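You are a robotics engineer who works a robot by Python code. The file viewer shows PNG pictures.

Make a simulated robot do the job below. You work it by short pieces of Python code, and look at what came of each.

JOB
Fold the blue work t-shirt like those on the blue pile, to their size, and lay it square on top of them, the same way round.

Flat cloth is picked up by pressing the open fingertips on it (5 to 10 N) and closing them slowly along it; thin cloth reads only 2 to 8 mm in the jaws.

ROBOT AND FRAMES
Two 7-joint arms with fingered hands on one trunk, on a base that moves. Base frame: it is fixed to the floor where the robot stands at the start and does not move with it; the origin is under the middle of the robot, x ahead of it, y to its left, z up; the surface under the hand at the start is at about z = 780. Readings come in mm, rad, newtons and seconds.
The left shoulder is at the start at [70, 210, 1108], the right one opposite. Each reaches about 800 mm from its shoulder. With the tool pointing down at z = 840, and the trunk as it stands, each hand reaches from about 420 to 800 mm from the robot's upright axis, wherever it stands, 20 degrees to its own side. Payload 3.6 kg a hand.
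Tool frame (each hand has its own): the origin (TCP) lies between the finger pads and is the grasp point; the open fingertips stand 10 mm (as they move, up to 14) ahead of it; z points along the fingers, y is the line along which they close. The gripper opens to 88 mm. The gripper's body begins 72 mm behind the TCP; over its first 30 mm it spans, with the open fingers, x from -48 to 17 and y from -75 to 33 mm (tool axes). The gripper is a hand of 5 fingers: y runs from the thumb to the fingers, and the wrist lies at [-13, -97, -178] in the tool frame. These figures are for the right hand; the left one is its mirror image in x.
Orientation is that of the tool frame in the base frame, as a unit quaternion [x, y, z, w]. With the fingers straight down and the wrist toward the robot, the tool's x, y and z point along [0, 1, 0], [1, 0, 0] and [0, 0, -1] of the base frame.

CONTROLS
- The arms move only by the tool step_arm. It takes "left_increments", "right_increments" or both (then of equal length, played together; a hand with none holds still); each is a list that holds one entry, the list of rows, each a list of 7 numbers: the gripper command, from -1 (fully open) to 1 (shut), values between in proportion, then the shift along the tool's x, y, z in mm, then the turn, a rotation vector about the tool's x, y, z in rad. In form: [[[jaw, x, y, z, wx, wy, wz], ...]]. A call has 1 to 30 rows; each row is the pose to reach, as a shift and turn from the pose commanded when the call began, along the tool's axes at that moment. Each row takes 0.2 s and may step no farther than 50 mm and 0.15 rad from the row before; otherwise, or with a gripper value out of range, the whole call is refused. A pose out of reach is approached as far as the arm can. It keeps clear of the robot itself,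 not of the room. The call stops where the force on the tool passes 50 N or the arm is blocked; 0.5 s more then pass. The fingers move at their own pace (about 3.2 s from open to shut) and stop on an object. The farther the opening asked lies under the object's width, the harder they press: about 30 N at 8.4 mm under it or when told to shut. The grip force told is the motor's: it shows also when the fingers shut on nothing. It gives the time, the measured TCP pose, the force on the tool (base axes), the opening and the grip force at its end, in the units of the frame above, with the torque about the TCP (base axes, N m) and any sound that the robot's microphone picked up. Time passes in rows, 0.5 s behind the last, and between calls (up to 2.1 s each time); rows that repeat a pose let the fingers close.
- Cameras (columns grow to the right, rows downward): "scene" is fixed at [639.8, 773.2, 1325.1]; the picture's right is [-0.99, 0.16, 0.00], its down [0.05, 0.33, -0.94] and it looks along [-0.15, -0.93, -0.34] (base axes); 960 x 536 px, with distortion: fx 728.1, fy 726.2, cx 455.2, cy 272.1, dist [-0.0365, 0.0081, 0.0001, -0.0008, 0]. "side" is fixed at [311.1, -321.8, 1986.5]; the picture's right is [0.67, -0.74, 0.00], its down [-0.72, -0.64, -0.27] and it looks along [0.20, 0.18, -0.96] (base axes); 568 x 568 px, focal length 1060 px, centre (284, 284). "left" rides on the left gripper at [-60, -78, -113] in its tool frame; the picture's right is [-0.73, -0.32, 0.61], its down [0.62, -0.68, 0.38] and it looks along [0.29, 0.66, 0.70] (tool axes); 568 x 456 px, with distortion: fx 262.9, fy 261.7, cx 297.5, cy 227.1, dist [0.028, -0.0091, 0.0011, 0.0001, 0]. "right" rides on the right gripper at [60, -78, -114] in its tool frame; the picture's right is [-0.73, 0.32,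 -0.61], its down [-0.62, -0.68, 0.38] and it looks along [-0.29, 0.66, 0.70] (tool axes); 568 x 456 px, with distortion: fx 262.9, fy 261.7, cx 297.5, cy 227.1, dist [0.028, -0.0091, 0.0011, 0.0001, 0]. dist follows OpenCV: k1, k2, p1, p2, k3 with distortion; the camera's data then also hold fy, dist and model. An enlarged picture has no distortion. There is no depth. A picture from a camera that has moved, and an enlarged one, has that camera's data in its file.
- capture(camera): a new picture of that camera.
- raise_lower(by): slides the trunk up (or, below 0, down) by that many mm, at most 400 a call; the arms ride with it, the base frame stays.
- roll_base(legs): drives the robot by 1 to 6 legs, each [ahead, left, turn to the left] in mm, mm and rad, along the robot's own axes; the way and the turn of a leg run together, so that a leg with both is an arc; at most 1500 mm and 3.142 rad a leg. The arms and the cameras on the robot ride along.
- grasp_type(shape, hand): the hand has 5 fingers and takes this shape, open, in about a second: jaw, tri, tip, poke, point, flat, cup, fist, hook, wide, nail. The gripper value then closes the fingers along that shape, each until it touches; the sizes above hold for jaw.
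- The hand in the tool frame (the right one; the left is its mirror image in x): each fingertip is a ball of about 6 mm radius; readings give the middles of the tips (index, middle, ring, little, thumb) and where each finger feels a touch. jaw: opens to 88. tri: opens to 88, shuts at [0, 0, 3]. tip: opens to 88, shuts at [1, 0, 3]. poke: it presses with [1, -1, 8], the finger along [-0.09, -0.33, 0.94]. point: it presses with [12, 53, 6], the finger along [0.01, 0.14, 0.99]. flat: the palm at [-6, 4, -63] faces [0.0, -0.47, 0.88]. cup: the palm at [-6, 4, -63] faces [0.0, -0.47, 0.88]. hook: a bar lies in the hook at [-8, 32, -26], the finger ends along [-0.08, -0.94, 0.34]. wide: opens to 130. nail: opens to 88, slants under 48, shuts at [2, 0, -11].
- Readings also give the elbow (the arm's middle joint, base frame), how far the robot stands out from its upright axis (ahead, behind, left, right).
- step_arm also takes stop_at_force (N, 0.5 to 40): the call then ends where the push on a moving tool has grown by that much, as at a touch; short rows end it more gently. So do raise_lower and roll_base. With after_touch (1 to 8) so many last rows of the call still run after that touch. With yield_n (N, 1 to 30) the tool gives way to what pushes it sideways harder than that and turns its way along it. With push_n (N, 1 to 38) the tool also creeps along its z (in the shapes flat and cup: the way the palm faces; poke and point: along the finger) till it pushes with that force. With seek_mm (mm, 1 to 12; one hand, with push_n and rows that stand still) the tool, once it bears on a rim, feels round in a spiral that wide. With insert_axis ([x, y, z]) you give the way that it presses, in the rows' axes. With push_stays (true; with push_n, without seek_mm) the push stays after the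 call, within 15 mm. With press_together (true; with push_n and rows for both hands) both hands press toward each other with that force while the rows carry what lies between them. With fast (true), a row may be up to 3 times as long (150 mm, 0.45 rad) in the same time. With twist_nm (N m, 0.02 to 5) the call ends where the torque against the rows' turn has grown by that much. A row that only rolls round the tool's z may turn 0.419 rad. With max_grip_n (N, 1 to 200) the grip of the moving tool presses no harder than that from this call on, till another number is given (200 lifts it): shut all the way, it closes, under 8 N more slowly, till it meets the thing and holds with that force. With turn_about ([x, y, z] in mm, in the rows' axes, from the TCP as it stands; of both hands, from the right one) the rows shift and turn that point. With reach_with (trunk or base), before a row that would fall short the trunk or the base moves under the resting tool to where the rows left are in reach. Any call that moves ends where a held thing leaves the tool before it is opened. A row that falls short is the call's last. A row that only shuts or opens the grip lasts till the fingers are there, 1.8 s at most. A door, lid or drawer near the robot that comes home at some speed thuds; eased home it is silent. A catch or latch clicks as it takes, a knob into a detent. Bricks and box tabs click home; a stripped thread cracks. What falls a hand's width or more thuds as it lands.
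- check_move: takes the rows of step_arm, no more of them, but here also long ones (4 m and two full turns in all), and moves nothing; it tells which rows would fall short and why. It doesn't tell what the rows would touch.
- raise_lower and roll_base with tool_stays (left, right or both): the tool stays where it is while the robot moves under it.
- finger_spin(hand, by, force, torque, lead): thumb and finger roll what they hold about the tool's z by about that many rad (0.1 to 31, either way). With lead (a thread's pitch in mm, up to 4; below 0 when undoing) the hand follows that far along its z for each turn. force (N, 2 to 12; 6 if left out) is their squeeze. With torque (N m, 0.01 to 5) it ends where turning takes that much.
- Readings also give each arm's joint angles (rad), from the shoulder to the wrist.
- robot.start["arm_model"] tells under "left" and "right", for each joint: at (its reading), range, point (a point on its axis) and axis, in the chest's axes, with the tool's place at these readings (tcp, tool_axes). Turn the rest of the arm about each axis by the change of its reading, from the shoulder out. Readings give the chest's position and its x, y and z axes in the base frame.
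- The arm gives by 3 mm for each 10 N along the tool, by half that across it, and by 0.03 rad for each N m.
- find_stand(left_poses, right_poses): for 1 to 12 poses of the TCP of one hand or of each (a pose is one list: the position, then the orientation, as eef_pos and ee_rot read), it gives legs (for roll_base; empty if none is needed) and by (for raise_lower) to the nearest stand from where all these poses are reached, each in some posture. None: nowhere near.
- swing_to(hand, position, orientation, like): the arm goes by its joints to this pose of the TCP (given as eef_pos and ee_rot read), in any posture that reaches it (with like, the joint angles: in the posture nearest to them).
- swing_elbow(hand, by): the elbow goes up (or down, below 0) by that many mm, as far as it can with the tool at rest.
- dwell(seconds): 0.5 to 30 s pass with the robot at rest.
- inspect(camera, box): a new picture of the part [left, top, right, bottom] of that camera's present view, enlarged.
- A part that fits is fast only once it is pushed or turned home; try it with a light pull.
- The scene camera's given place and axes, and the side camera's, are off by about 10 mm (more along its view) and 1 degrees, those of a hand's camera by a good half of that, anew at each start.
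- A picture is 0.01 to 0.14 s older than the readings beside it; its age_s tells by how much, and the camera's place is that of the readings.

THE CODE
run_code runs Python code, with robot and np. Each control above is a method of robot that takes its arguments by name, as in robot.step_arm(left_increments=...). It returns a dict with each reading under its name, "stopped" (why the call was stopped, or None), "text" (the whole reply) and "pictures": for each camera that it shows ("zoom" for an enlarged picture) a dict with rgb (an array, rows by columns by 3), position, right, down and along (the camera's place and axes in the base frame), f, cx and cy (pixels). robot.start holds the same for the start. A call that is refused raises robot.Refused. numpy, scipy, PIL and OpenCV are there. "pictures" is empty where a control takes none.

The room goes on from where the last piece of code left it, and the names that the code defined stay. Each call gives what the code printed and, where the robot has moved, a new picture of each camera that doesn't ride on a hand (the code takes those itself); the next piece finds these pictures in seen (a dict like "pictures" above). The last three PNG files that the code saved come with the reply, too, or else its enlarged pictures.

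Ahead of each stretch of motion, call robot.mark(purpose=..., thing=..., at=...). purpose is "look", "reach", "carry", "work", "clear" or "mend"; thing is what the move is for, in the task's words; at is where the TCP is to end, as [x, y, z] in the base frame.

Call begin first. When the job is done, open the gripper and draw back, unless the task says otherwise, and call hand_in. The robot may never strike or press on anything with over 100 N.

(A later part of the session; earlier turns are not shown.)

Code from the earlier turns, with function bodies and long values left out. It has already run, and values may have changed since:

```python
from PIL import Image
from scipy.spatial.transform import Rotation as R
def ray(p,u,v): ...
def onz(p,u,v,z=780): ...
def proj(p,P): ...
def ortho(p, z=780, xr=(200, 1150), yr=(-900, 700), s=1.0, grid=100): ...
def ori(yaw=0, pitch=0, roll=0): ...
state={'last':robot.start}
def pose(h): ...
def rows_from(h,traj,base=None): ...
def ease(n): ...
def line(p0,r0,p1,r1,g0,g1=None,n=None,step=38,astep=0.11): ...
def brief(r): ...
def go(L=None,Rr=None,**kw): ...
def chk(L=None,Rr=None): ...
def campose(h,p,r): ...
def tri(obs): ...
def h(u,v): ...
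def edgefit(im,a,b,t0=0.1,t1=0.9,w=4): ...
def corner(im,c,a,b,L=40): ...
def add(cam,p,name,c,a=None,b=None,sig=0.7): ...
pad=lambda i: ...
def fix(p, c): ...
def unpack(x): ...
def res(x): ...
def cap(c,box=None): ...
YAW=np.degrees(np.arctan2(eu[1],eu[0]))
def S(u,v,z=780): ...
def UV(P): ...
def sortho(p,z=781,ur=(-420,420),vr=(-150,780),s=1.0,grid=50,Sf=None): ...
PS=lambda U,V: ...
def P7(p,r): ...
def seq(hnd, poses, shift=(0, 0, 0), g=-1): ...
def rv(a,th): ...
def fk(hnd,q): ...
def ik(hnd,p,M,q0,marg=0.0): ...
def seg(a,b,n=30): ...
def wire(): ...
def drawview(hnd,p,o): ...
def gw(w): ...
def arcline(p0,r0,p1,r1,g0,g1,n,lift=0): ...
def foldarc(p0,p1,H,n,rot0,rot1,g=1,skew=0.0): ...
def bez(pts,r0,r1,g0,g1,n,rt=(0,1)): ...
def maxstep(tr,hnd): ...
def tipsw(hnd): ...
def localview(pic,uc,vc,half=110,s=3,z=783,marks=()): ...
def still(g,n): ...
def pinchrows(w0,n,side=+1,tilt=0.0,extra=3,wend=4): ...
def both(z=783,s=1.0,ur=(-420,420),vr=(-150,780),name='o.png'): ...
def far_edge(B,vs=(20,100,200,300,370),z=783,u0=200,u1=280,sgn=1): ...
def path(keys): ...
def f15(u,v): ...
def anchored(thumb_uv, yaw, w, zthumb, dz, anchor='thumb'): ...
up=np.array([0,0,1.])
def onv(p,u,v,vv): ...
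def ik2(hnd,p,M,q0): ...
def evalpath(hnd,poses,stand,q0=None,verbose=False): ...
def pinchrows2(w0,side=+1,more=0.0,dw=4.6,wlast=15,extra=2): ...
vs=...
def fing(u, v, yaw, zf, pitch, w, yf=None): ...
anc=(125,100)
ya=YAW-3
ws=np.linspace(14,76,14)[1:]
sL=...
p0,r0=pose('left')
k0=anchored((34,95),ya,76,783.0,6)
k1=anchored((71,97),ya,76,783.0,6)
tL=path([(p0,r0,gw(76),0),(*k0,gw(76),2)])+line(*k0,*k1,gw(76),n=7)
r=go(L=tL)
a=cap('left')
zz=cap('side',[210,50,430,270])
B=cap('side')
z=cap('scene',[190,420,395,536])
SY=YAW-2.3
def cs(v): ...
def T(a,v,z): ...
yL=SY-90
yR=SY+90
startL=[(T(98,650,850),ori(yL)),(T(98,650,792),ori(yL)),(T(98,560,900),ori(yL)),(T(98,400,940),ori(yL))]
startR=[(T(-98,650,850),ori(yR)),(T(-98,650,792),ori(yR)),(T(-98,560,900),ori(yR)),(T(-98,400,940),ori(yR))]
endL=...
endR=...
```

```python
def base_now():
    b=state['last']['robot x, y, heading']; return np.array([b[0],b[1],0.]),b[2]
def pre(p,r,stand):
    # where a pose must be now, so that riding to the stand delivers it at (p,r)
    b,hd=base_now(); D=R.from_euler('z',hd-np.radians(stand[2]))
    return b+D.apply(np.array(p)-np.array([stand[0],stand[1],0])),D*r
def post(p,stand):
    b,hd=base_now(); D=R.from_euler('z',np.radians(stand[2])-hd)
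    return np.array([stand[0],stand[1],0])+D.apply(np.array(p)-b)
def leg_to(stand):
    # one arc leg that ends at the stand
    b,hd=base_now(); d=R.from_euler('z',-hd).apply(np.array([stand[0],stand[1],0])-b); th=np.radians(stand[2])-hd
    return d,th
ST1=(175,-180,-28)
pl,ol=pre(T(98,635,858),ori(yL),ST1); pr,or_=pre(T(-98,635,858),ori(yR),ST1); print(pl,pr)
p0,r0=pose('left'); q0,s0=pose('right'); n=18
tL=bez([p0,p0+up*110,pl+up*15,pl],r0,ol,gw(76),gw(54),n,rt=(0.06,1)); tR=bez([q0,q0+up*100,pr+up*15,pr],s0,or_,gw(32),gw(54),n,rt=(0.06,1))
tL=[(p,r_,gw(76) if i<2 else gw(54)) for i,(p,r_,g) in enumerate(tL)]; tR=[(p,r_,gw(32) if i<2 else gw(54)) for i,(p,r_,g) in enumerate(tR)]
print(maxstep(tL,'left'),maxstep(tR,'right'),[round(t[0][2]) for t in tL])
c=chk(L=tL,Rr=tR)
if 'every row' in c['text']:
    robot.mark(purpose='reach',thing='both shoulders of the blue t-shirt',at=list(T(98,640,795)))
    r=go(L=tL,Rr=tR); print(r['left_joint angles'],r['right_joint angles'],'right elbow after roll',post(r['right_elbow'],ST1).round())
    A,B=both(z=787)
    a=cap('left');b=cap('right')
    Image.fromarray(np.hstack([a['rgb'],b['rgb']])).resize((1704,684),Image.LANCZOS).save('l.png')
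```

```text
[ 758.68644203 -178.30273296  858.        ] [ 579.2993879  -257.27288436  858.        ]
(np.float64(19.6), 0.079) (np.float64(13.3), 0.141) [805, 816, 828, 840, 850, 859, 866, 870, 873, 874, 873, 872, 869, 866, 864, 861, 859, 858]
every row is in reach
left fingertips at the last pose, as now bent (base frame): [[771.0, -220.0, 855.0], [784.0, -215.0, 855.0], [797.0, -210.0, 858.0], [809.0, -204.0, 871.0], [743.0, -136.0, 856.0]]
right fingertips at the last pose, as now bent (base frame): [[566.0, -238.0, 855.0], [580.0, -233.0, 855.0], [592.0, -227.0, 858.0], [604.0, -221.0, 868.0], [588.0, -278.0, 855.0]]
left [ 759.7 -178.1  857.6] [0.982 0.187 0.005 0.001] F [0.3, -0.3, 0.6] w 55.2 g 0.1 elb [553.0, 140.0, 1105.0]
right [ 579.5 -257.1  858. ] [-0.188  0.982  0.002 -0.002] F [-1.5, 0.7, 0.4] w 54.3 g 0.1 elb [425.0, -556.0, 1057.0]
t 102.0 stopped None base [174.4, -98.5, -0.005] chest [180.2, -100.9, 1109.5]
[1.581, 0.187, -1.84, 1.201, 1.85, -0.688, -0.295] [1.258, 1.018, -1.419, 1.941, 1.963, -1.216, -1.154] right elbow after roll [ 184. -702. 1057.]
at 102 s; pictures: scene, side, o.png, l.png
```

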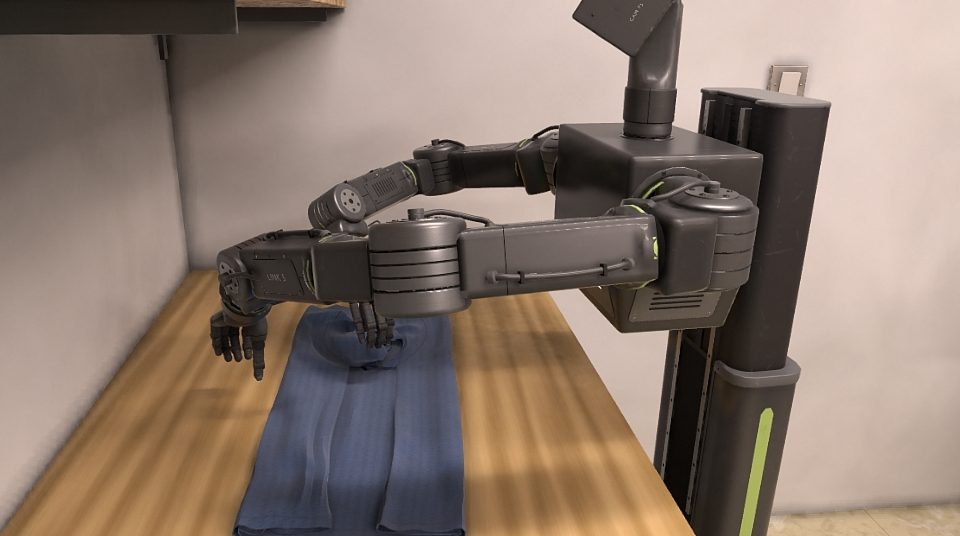

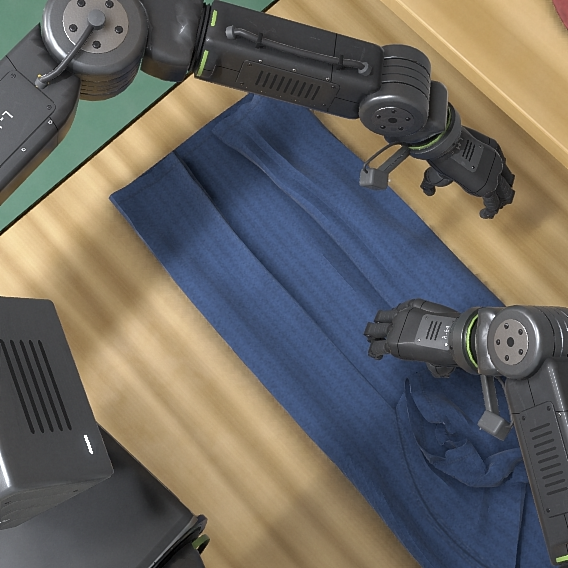

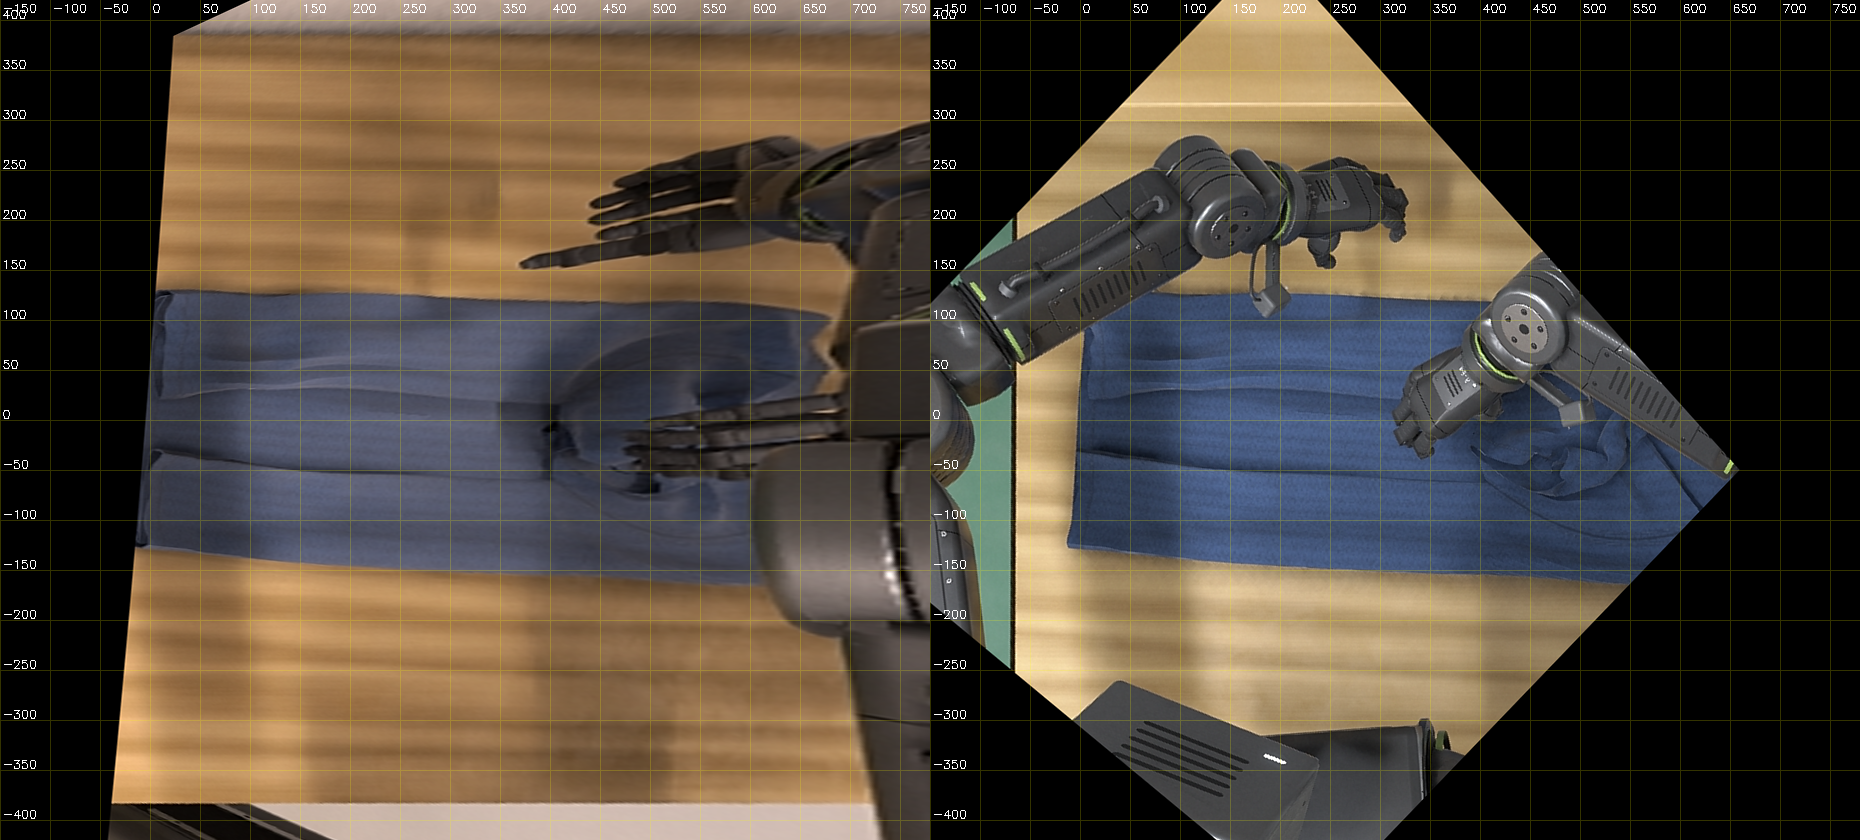

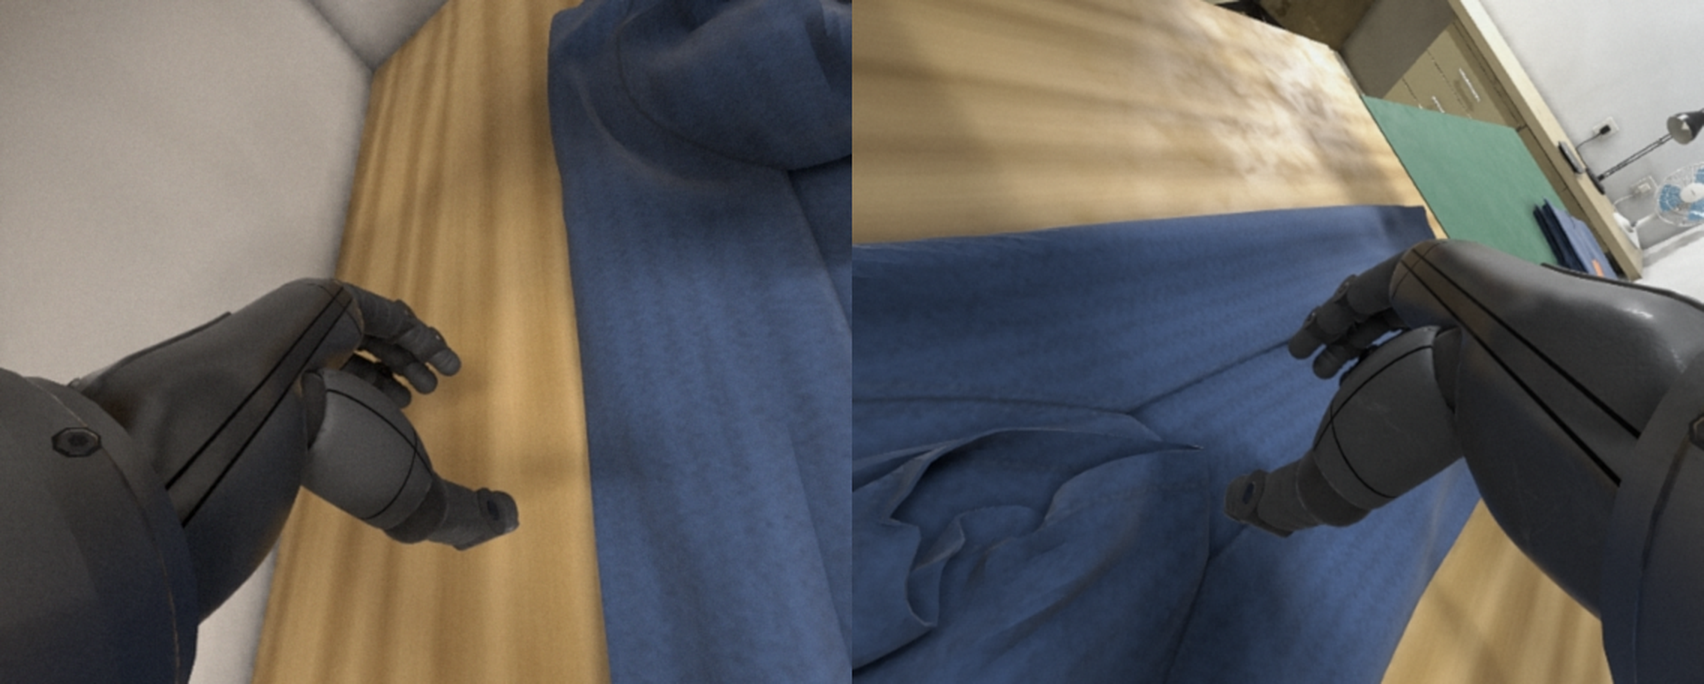

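```python
zz=cap('side',[380,350,568,538]); Image.fromarray(zz['rgb']).resize((1136,1136),Image.LANCZOS).save('z3.png')
z=cap('scene',[290,295,450,385]); Image.fromarray(z['rgb']).save('z2.png')
zr=cap('right',[0,230,300,456]); Image.fromarray(zr['rgb']).resize((1136,906),Image.LANCZOS).save('z1.png')
```

```text
at 102 s; pictures: z3.png, z2.png, z1.png
```

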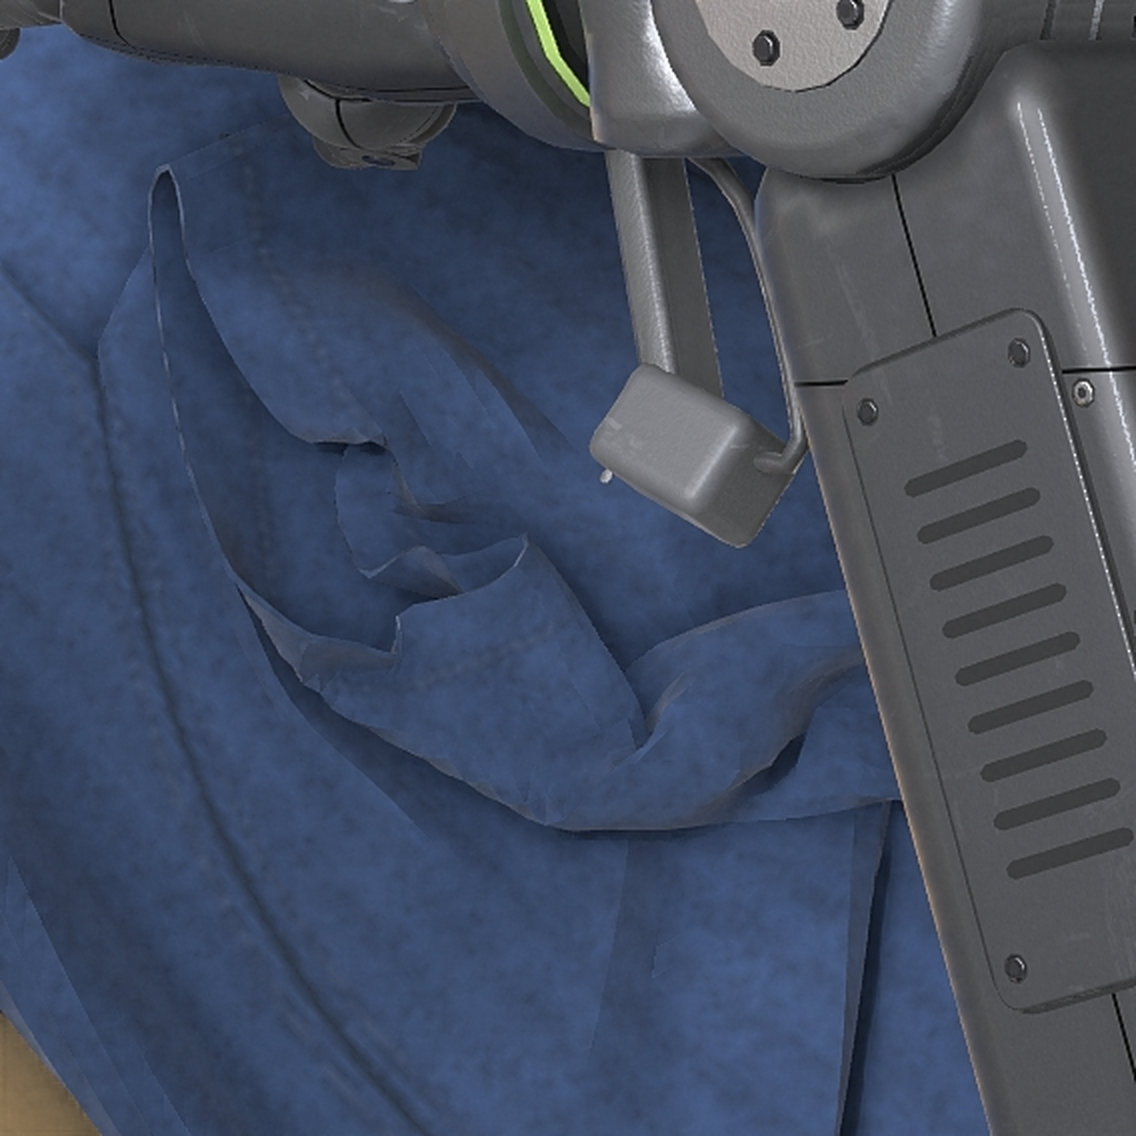

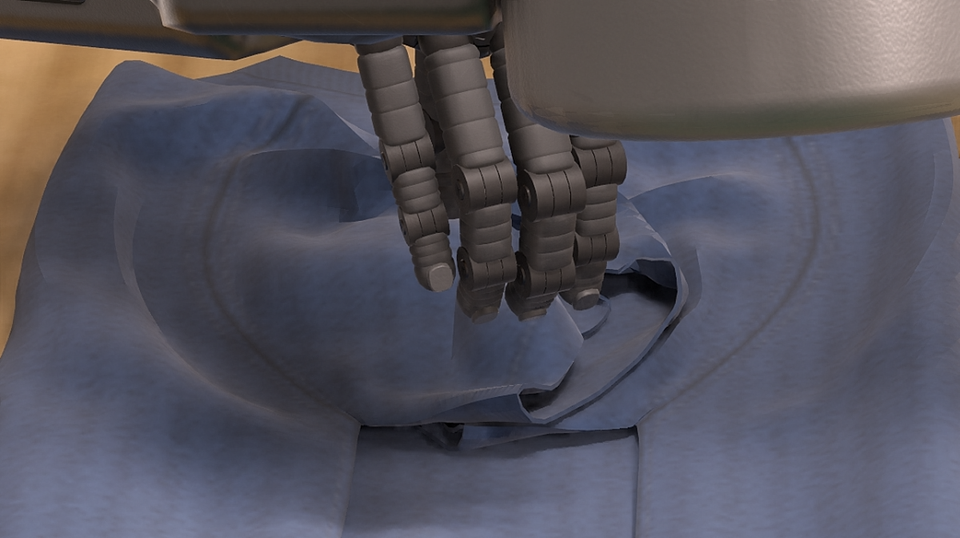

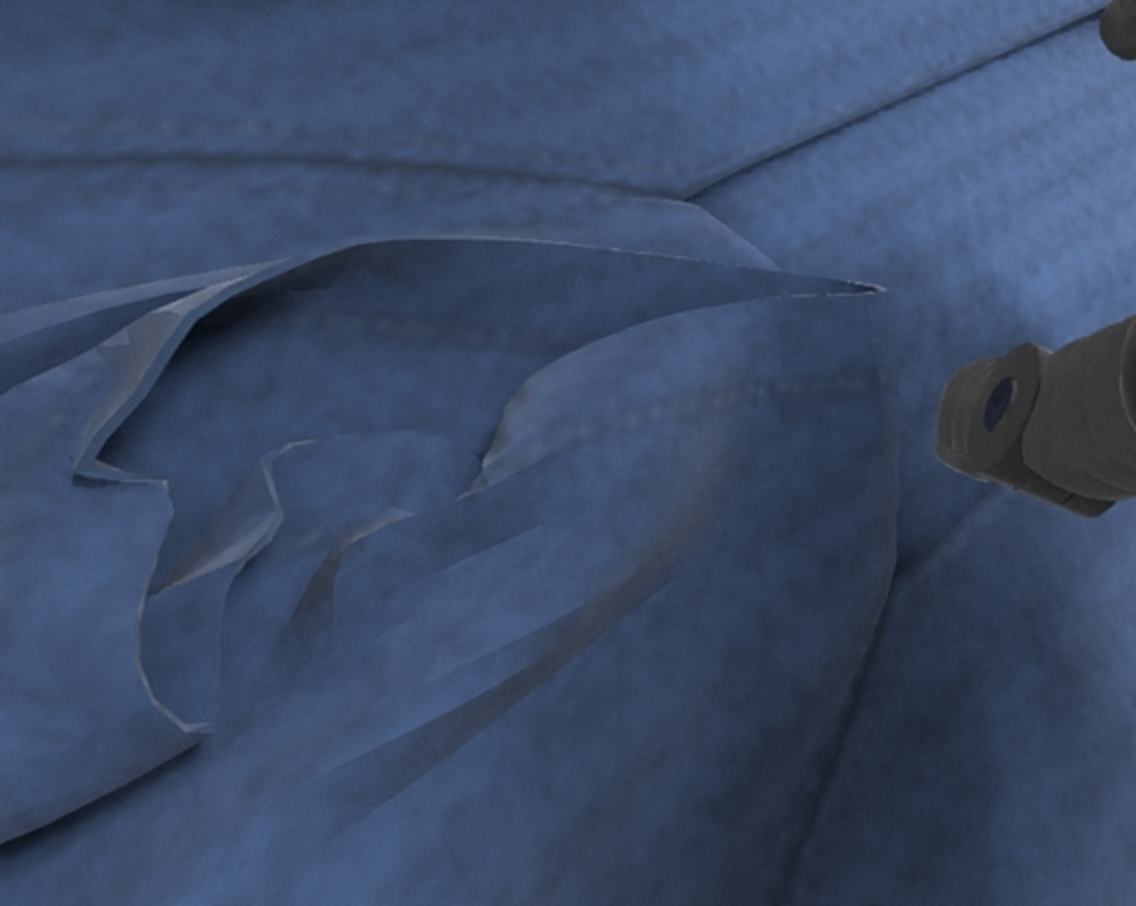

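```python
def leg_to(stand):
    b,hd=base_now(); d=R.from_euler('z',-hd).apply(np.array([stand[0],stand[1],0])-b)[:2]; th=np.radians(stand[2])-hd
    M=np.eye(2) if abs(th)<1e-3 else np.array([[np.sin(th),-(1-np.cos(th))],[1-np.cos(th),np.sin(th)]])/th
    v=np.linalg.solve(M,d); return [float(v[0]),float(v[1]),float(th)]
ST1=(180,-152,-28); print(leg_to(ST1))
r=robot.roll_base(legs=[leg_to(ST1)]); state['last']=r; brief(r)
a=cap('left');b=cap('right'); A=cap('scene'); B=cap('side')
Image.fromarray(np.hstack([a['rgb'],b['rgb']])).resize((1704,684),Image.LANCZOS).save('l.png')
def mk(p,**k): return localview(p,-30,600,half=170,s=2.6,z=787,marks=list(tipsw('left'))+list(tipsw('right')))
Image.fromarray(np.hstack([mk(a),mk(A)])).save('o.png')
```

```text
[18.684418635259597, -51.00572437119393, -0.4836921905584123]
left [ 662.  -493.5  857.8] [ 0.999 -0.054  0.004  0.003] F [-0.5, -0.2, 0.0] w 55.2 g 0.1 elb [627.0, -116.0, 1105.0]
right [ 465.1 -479.8  858.3] [ 0.053  0.999  0.003 -0.002] F [-0.2, 0.4, 0.2] w 54.3 g 0.0 elb [189.0, -673.0, 1057.0]
t 103.9 stopped None base [185.2, -152.2, -0.484] chest [184.9, -155.5, 1109.5]
at 104 s; pictures: scene, side, l.png, o.png
```

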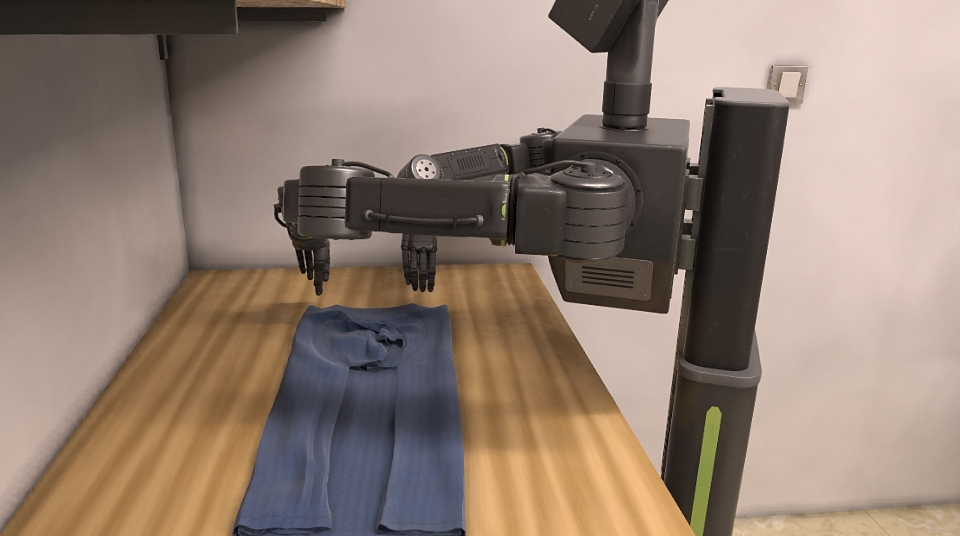

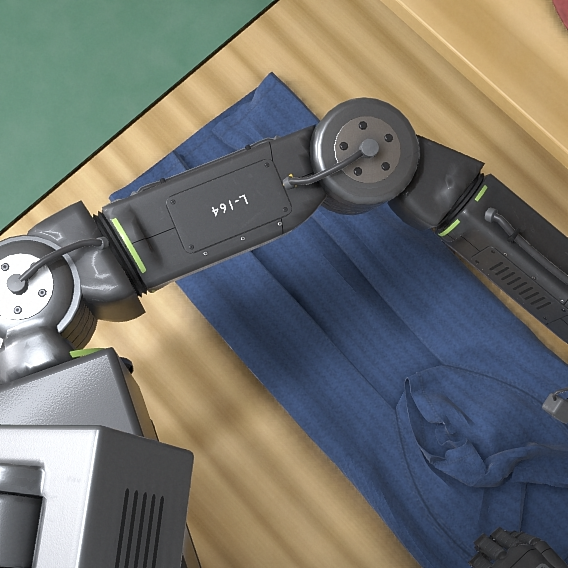

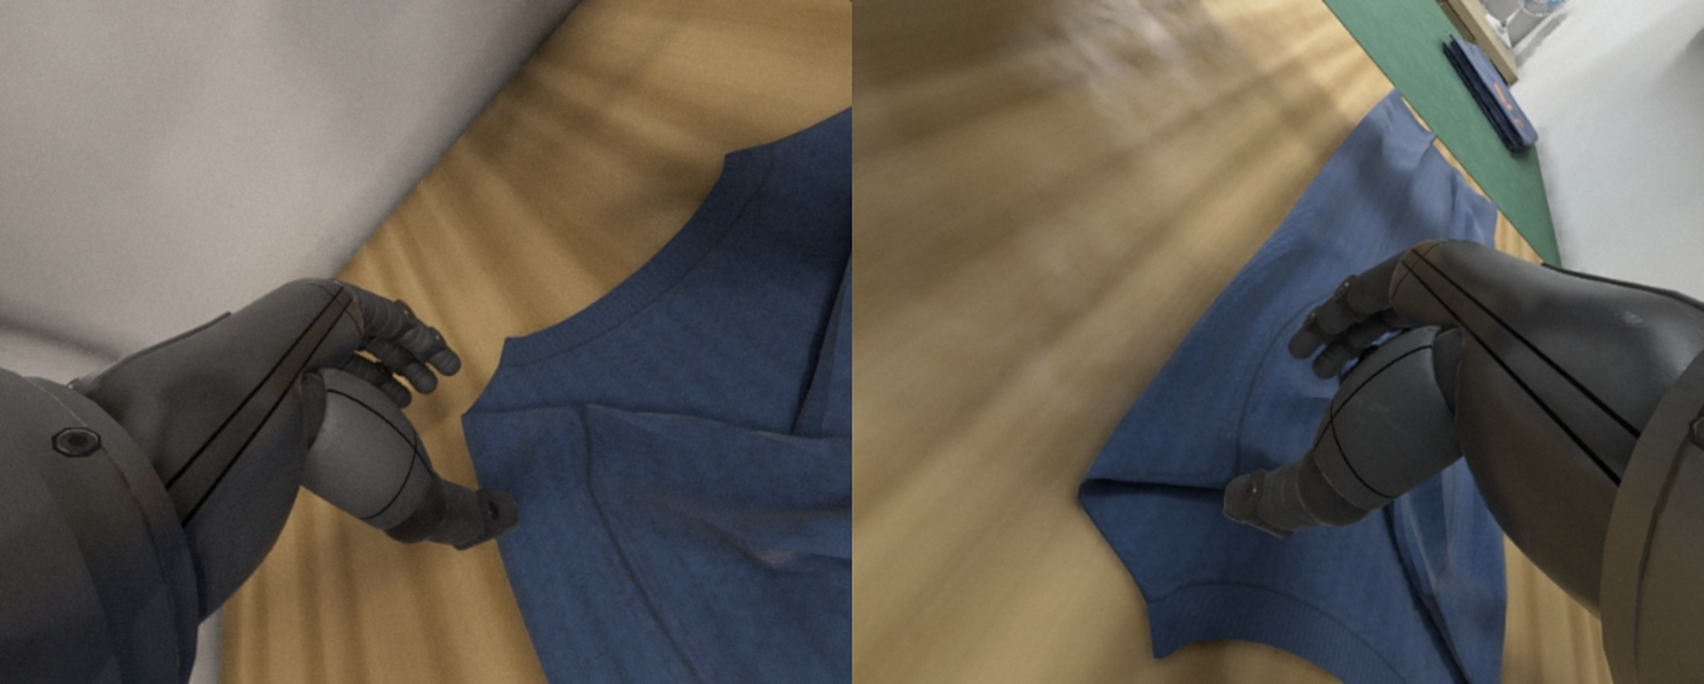

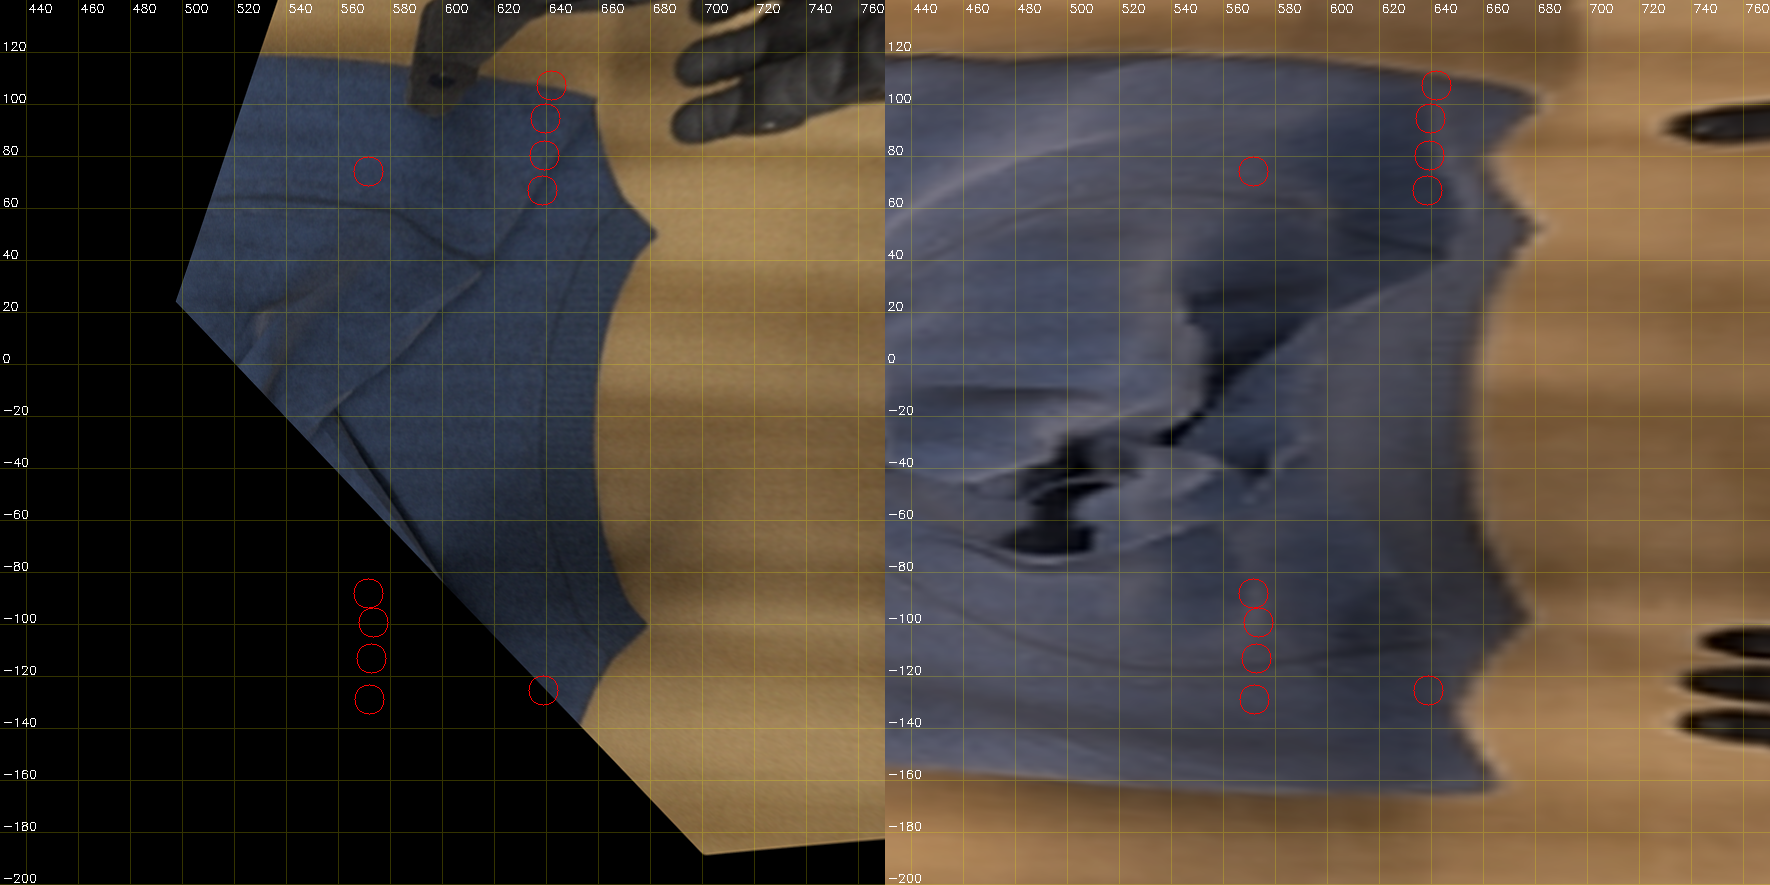

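```python
Image.fromarray(mk(b)).save('o.png')
pL=S(68,615,803); pR=S(-133,610,803); oL=ori(yL,-1.2); oR=ori(yR,1.2)
tL=line(*pose('left'),pL,oL,gw(54),n=5); tR=line(*pose('right'),pR,oR,gw(54),n=5)
fl=[(S(68,615,790),oL,gw(54))]+[(S(69+0.041*(590-v),v,z),ori(yL),1) for v,z in [(590,792),(560,860),(500,910),(420,940),(330,950)]]
fr=[(S(-133,610,790),oR,gw(54))]+[(S(-132+0.041*(590-v),v,z),ori(yR),1) for v,z in [(585,792),(555,860),(495,910),(415,940),(325,950)]]
c=chk(L=tL+fl,Rr=tR+fr)
if 'every row' in c['text']:
    robot.mark(purpose='reach',thing='both shoulders of the blue t-shirt',at=list(S(68,615,792)))
    r=go(L=tL,Rr=tR)
    r=robot.step_arm(left_increments=still(gw(54),6),right_increments=still(gw(54),6),push_n=7,max_grip_n=15); state['last']=r; brief(r)
    print([l for l in r['text'].split('\n') if 'touch' in l or 'torque' in l])
    print([UV(t).round() for t in tipsw('left')],tipsw('left')[:,2].round(1)); print([UV(t).round() for t in tipsw('right')],tipsw('right')[:,2].round(1))
    a=cap('left',[200,120,460,380]);b=cap('right',[120,120,380,380])
    Image.fromarray(np.hstack([a['rgb'],b['rgb']])).resize((1704,684),Image.LANCZOS).save('l.png')
```

```text
every row is in reach
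left fingertips at the last pose, as now bent (base frame): [[679.0, -252.0, 947.0], [693.0, -253.0, 947.0], [707.0, -255.0, 950.0], [719.0, -258.0, 961.0], [691.0, -186.0, 947.0]]
right fingertips at the last pose, as now bent (base frame): [[486.0, -167.0, 946.0], [501.0, -168.0, 946.0], [514.0, -170.0, 949.0], [527.0, -169.0, 959.0], [484.0, -233.0, 946.0]]
left [ 656.3 -503.1  803.4] [ 0.998 -0.055 -0.001 -0.01 ] F [-0.1, -1.0, 0.6] w 55.2 g 0.0 elb [615.0, -136.0, 1069.0]
right [ 456.2 -484.2  803.3] [0.053 0.999 0.008 0.001] F [-0.6, 0.4, 0.3] w 54.3 g 0.0 elb [182.0, -669.0, 1036.0]
t 105.4 stopped None base [185.3, -152.2, -0.482] chest [184.5, -156.3, 1109.5]
left [ 656.1 -502.9  791.5] [ 0.998 -0.054  0.    -0.01 ] F [-0.4, -0.7, 6.6] w 55.2 g 0.0 elb [613.0, -138.0, 1060.0]
right [ 456.4 -484.1  792.6] [0.054 0.998 0.011 0.003] F [-0.1, -0.5, 4.9] w 53.9 g 0.1 elb [182.0, -668.0, 1031.0]
t 107.3 stopped None base [185.3, -152.2, -0.482] chest [183.7, -155.6, 1109.6]
['left_ft_torque: [0.23, -0.09, 0.02]', 'right_ft_torque: [0.11, -0.18, -0.12]']
[array([ 61., 649.]), array([ 75., 649.]), array([ 89., 650.]), array([102., 652.]), array([ 69., 582.])] [787.1 787.8 790.8 801.5 788.3]
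[array([-137.,  578.]), array([-122.,  579.]), array([-108.,  579.]), array([-97., 577.]), array([-134.,  645.])] [790.2 790.4 793.8 803.8 788.4]
at 107 s; pictures: scene, side, o.png, l.png
```

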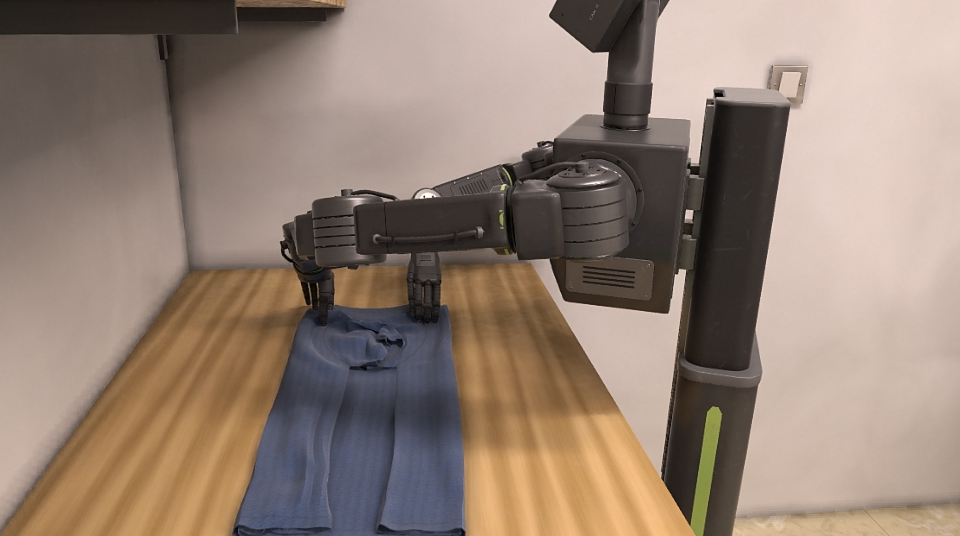

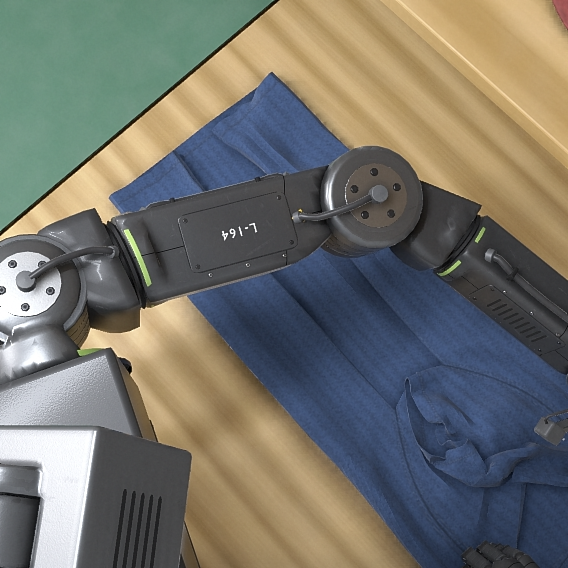

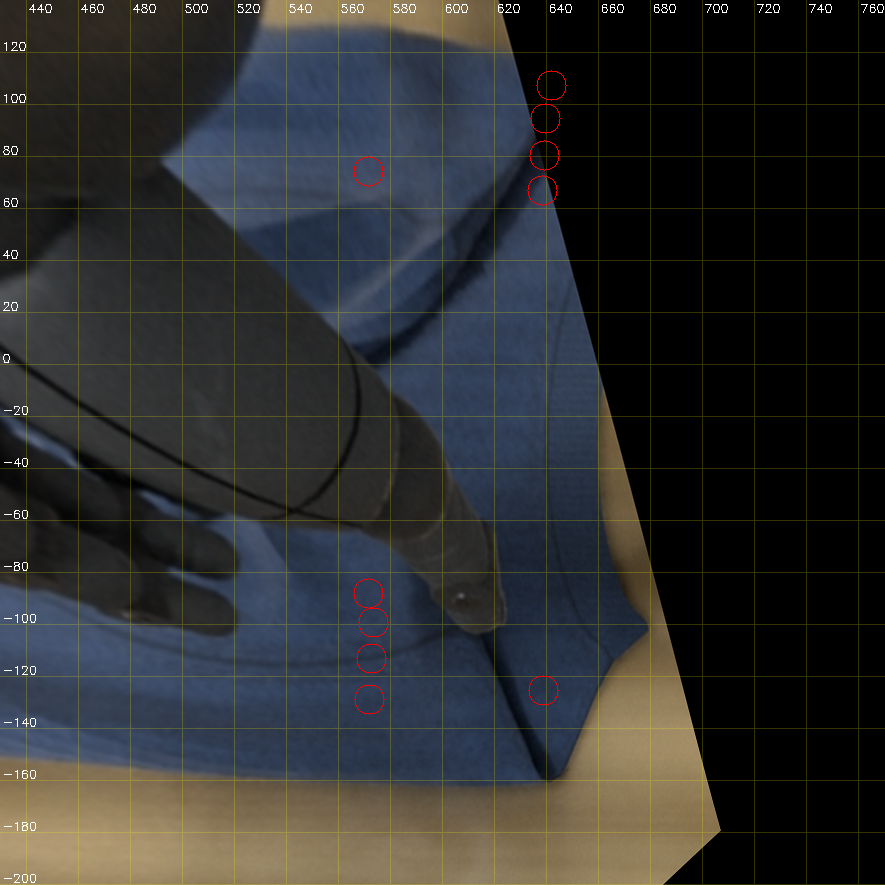

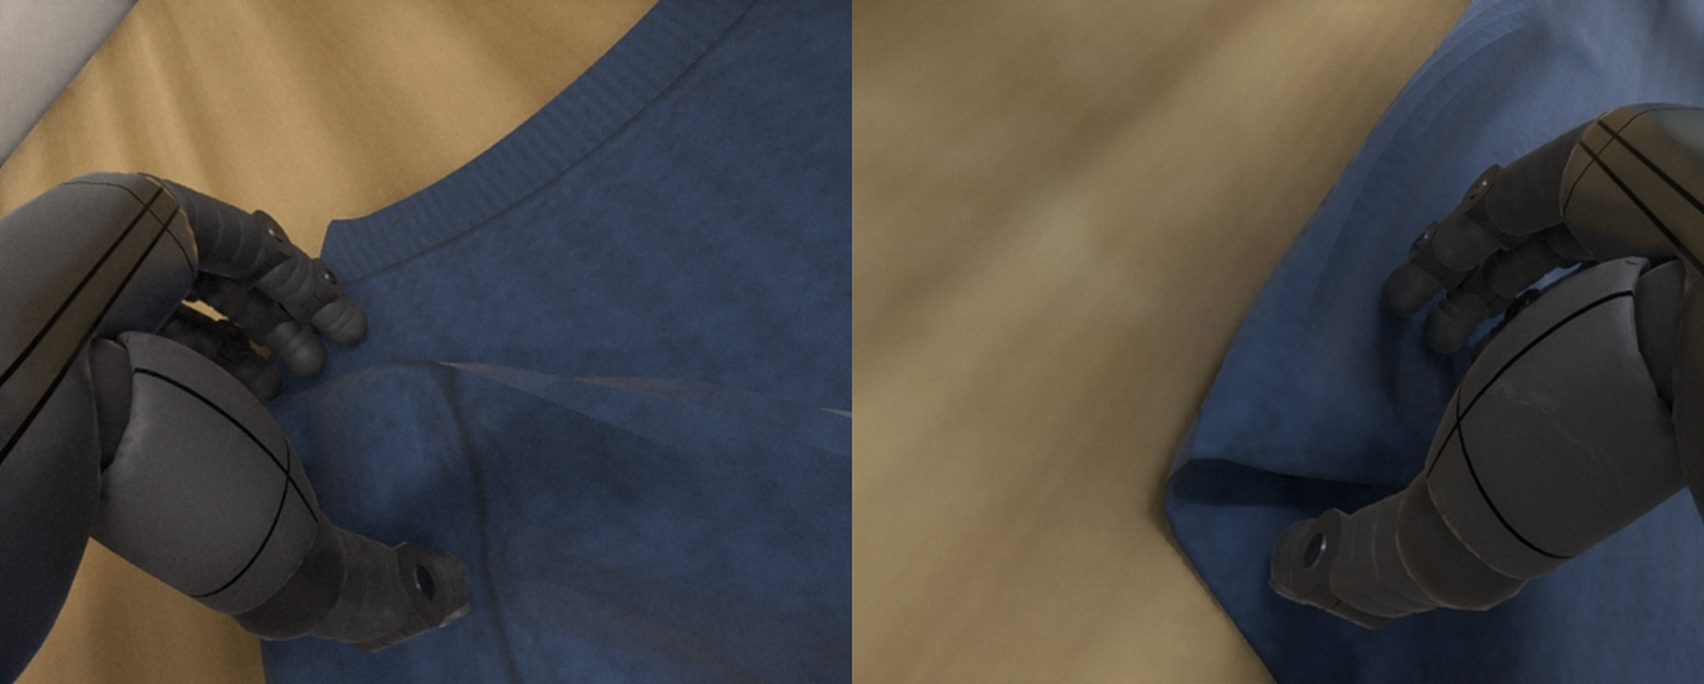

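```python
def withtilt(rows,t,pre=2,w0=54):
    out=[[gw(w0),0,0,0,t*(i+1)/pre,0,0] for i in range(pre)]
    return [out+[r_[:4]+[t,0,0] for r_ in rows[0]]]
robot.mark(purpose='work',thing='pinch both shoulders of the blue t-shirt',at=list(S(68,590,792)))
r=robot.step_arm(left_increments=withtilt(pinchrows2(54,side=-1,more=0),0.016),right_increments=withtilt(pinchrows2(54,side=1,more=0),-0.012),push_n=8); state['last']=r; brief(r)
print(r['left_fingertips'],r['right_fingertips'],UV(pose('left')[0]),UV(pose('right')[0]))
a=cap('left',[200,120,460,380]);b=cap('right',[120,120,380,380])
Image.fromarray(np.hstack([a['rgb'],b['rgb']])).resize((1704,684),Image.LANCZOS).save('l.png')
z=cap('scene',[285,275,465,376]); Image.fromarray(z['rgb']).save('z2.png')
```

```text
left [ 658.2 -479.8  790.9] [ 0.998 -0.054  0.001 -0.016] F [-1.1, -2.8, 8.4] w 8.8 g 14.4 elb [623.0, -117.0, 1065.0]
right [ 458.8 -459.8  792. ] [0.055 0.998 0.016 0.004] F [-0.9, -1.8, 10.3] w 9.7 g 14.5 elb [191.0, -665.0, 1025.0]
t 110.8 stopped None base [185.3, -152.2, -0.482] chest [183.0, -155.5, 1109.6]
[[-5.1, 9.7, 2.7], [9.5, 10.3, 3.3], [22.9, 4.5, 0.1], [35.8, 7.2, -11.9], [-1.4, -3.9, -0.3]] [[5.7, 7.6, 1.5], [-8.8, 8.9, 1.5], [-23.0, 6.3, 1.3], [-36.1, 6.9, -10.6], [0.0, -5.9, 1.1]] [ 68.07565202 592.31975897] [-132.22876502  586.11488076]
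at 111 s; pictures: scene, side, l.png, z2.png
```

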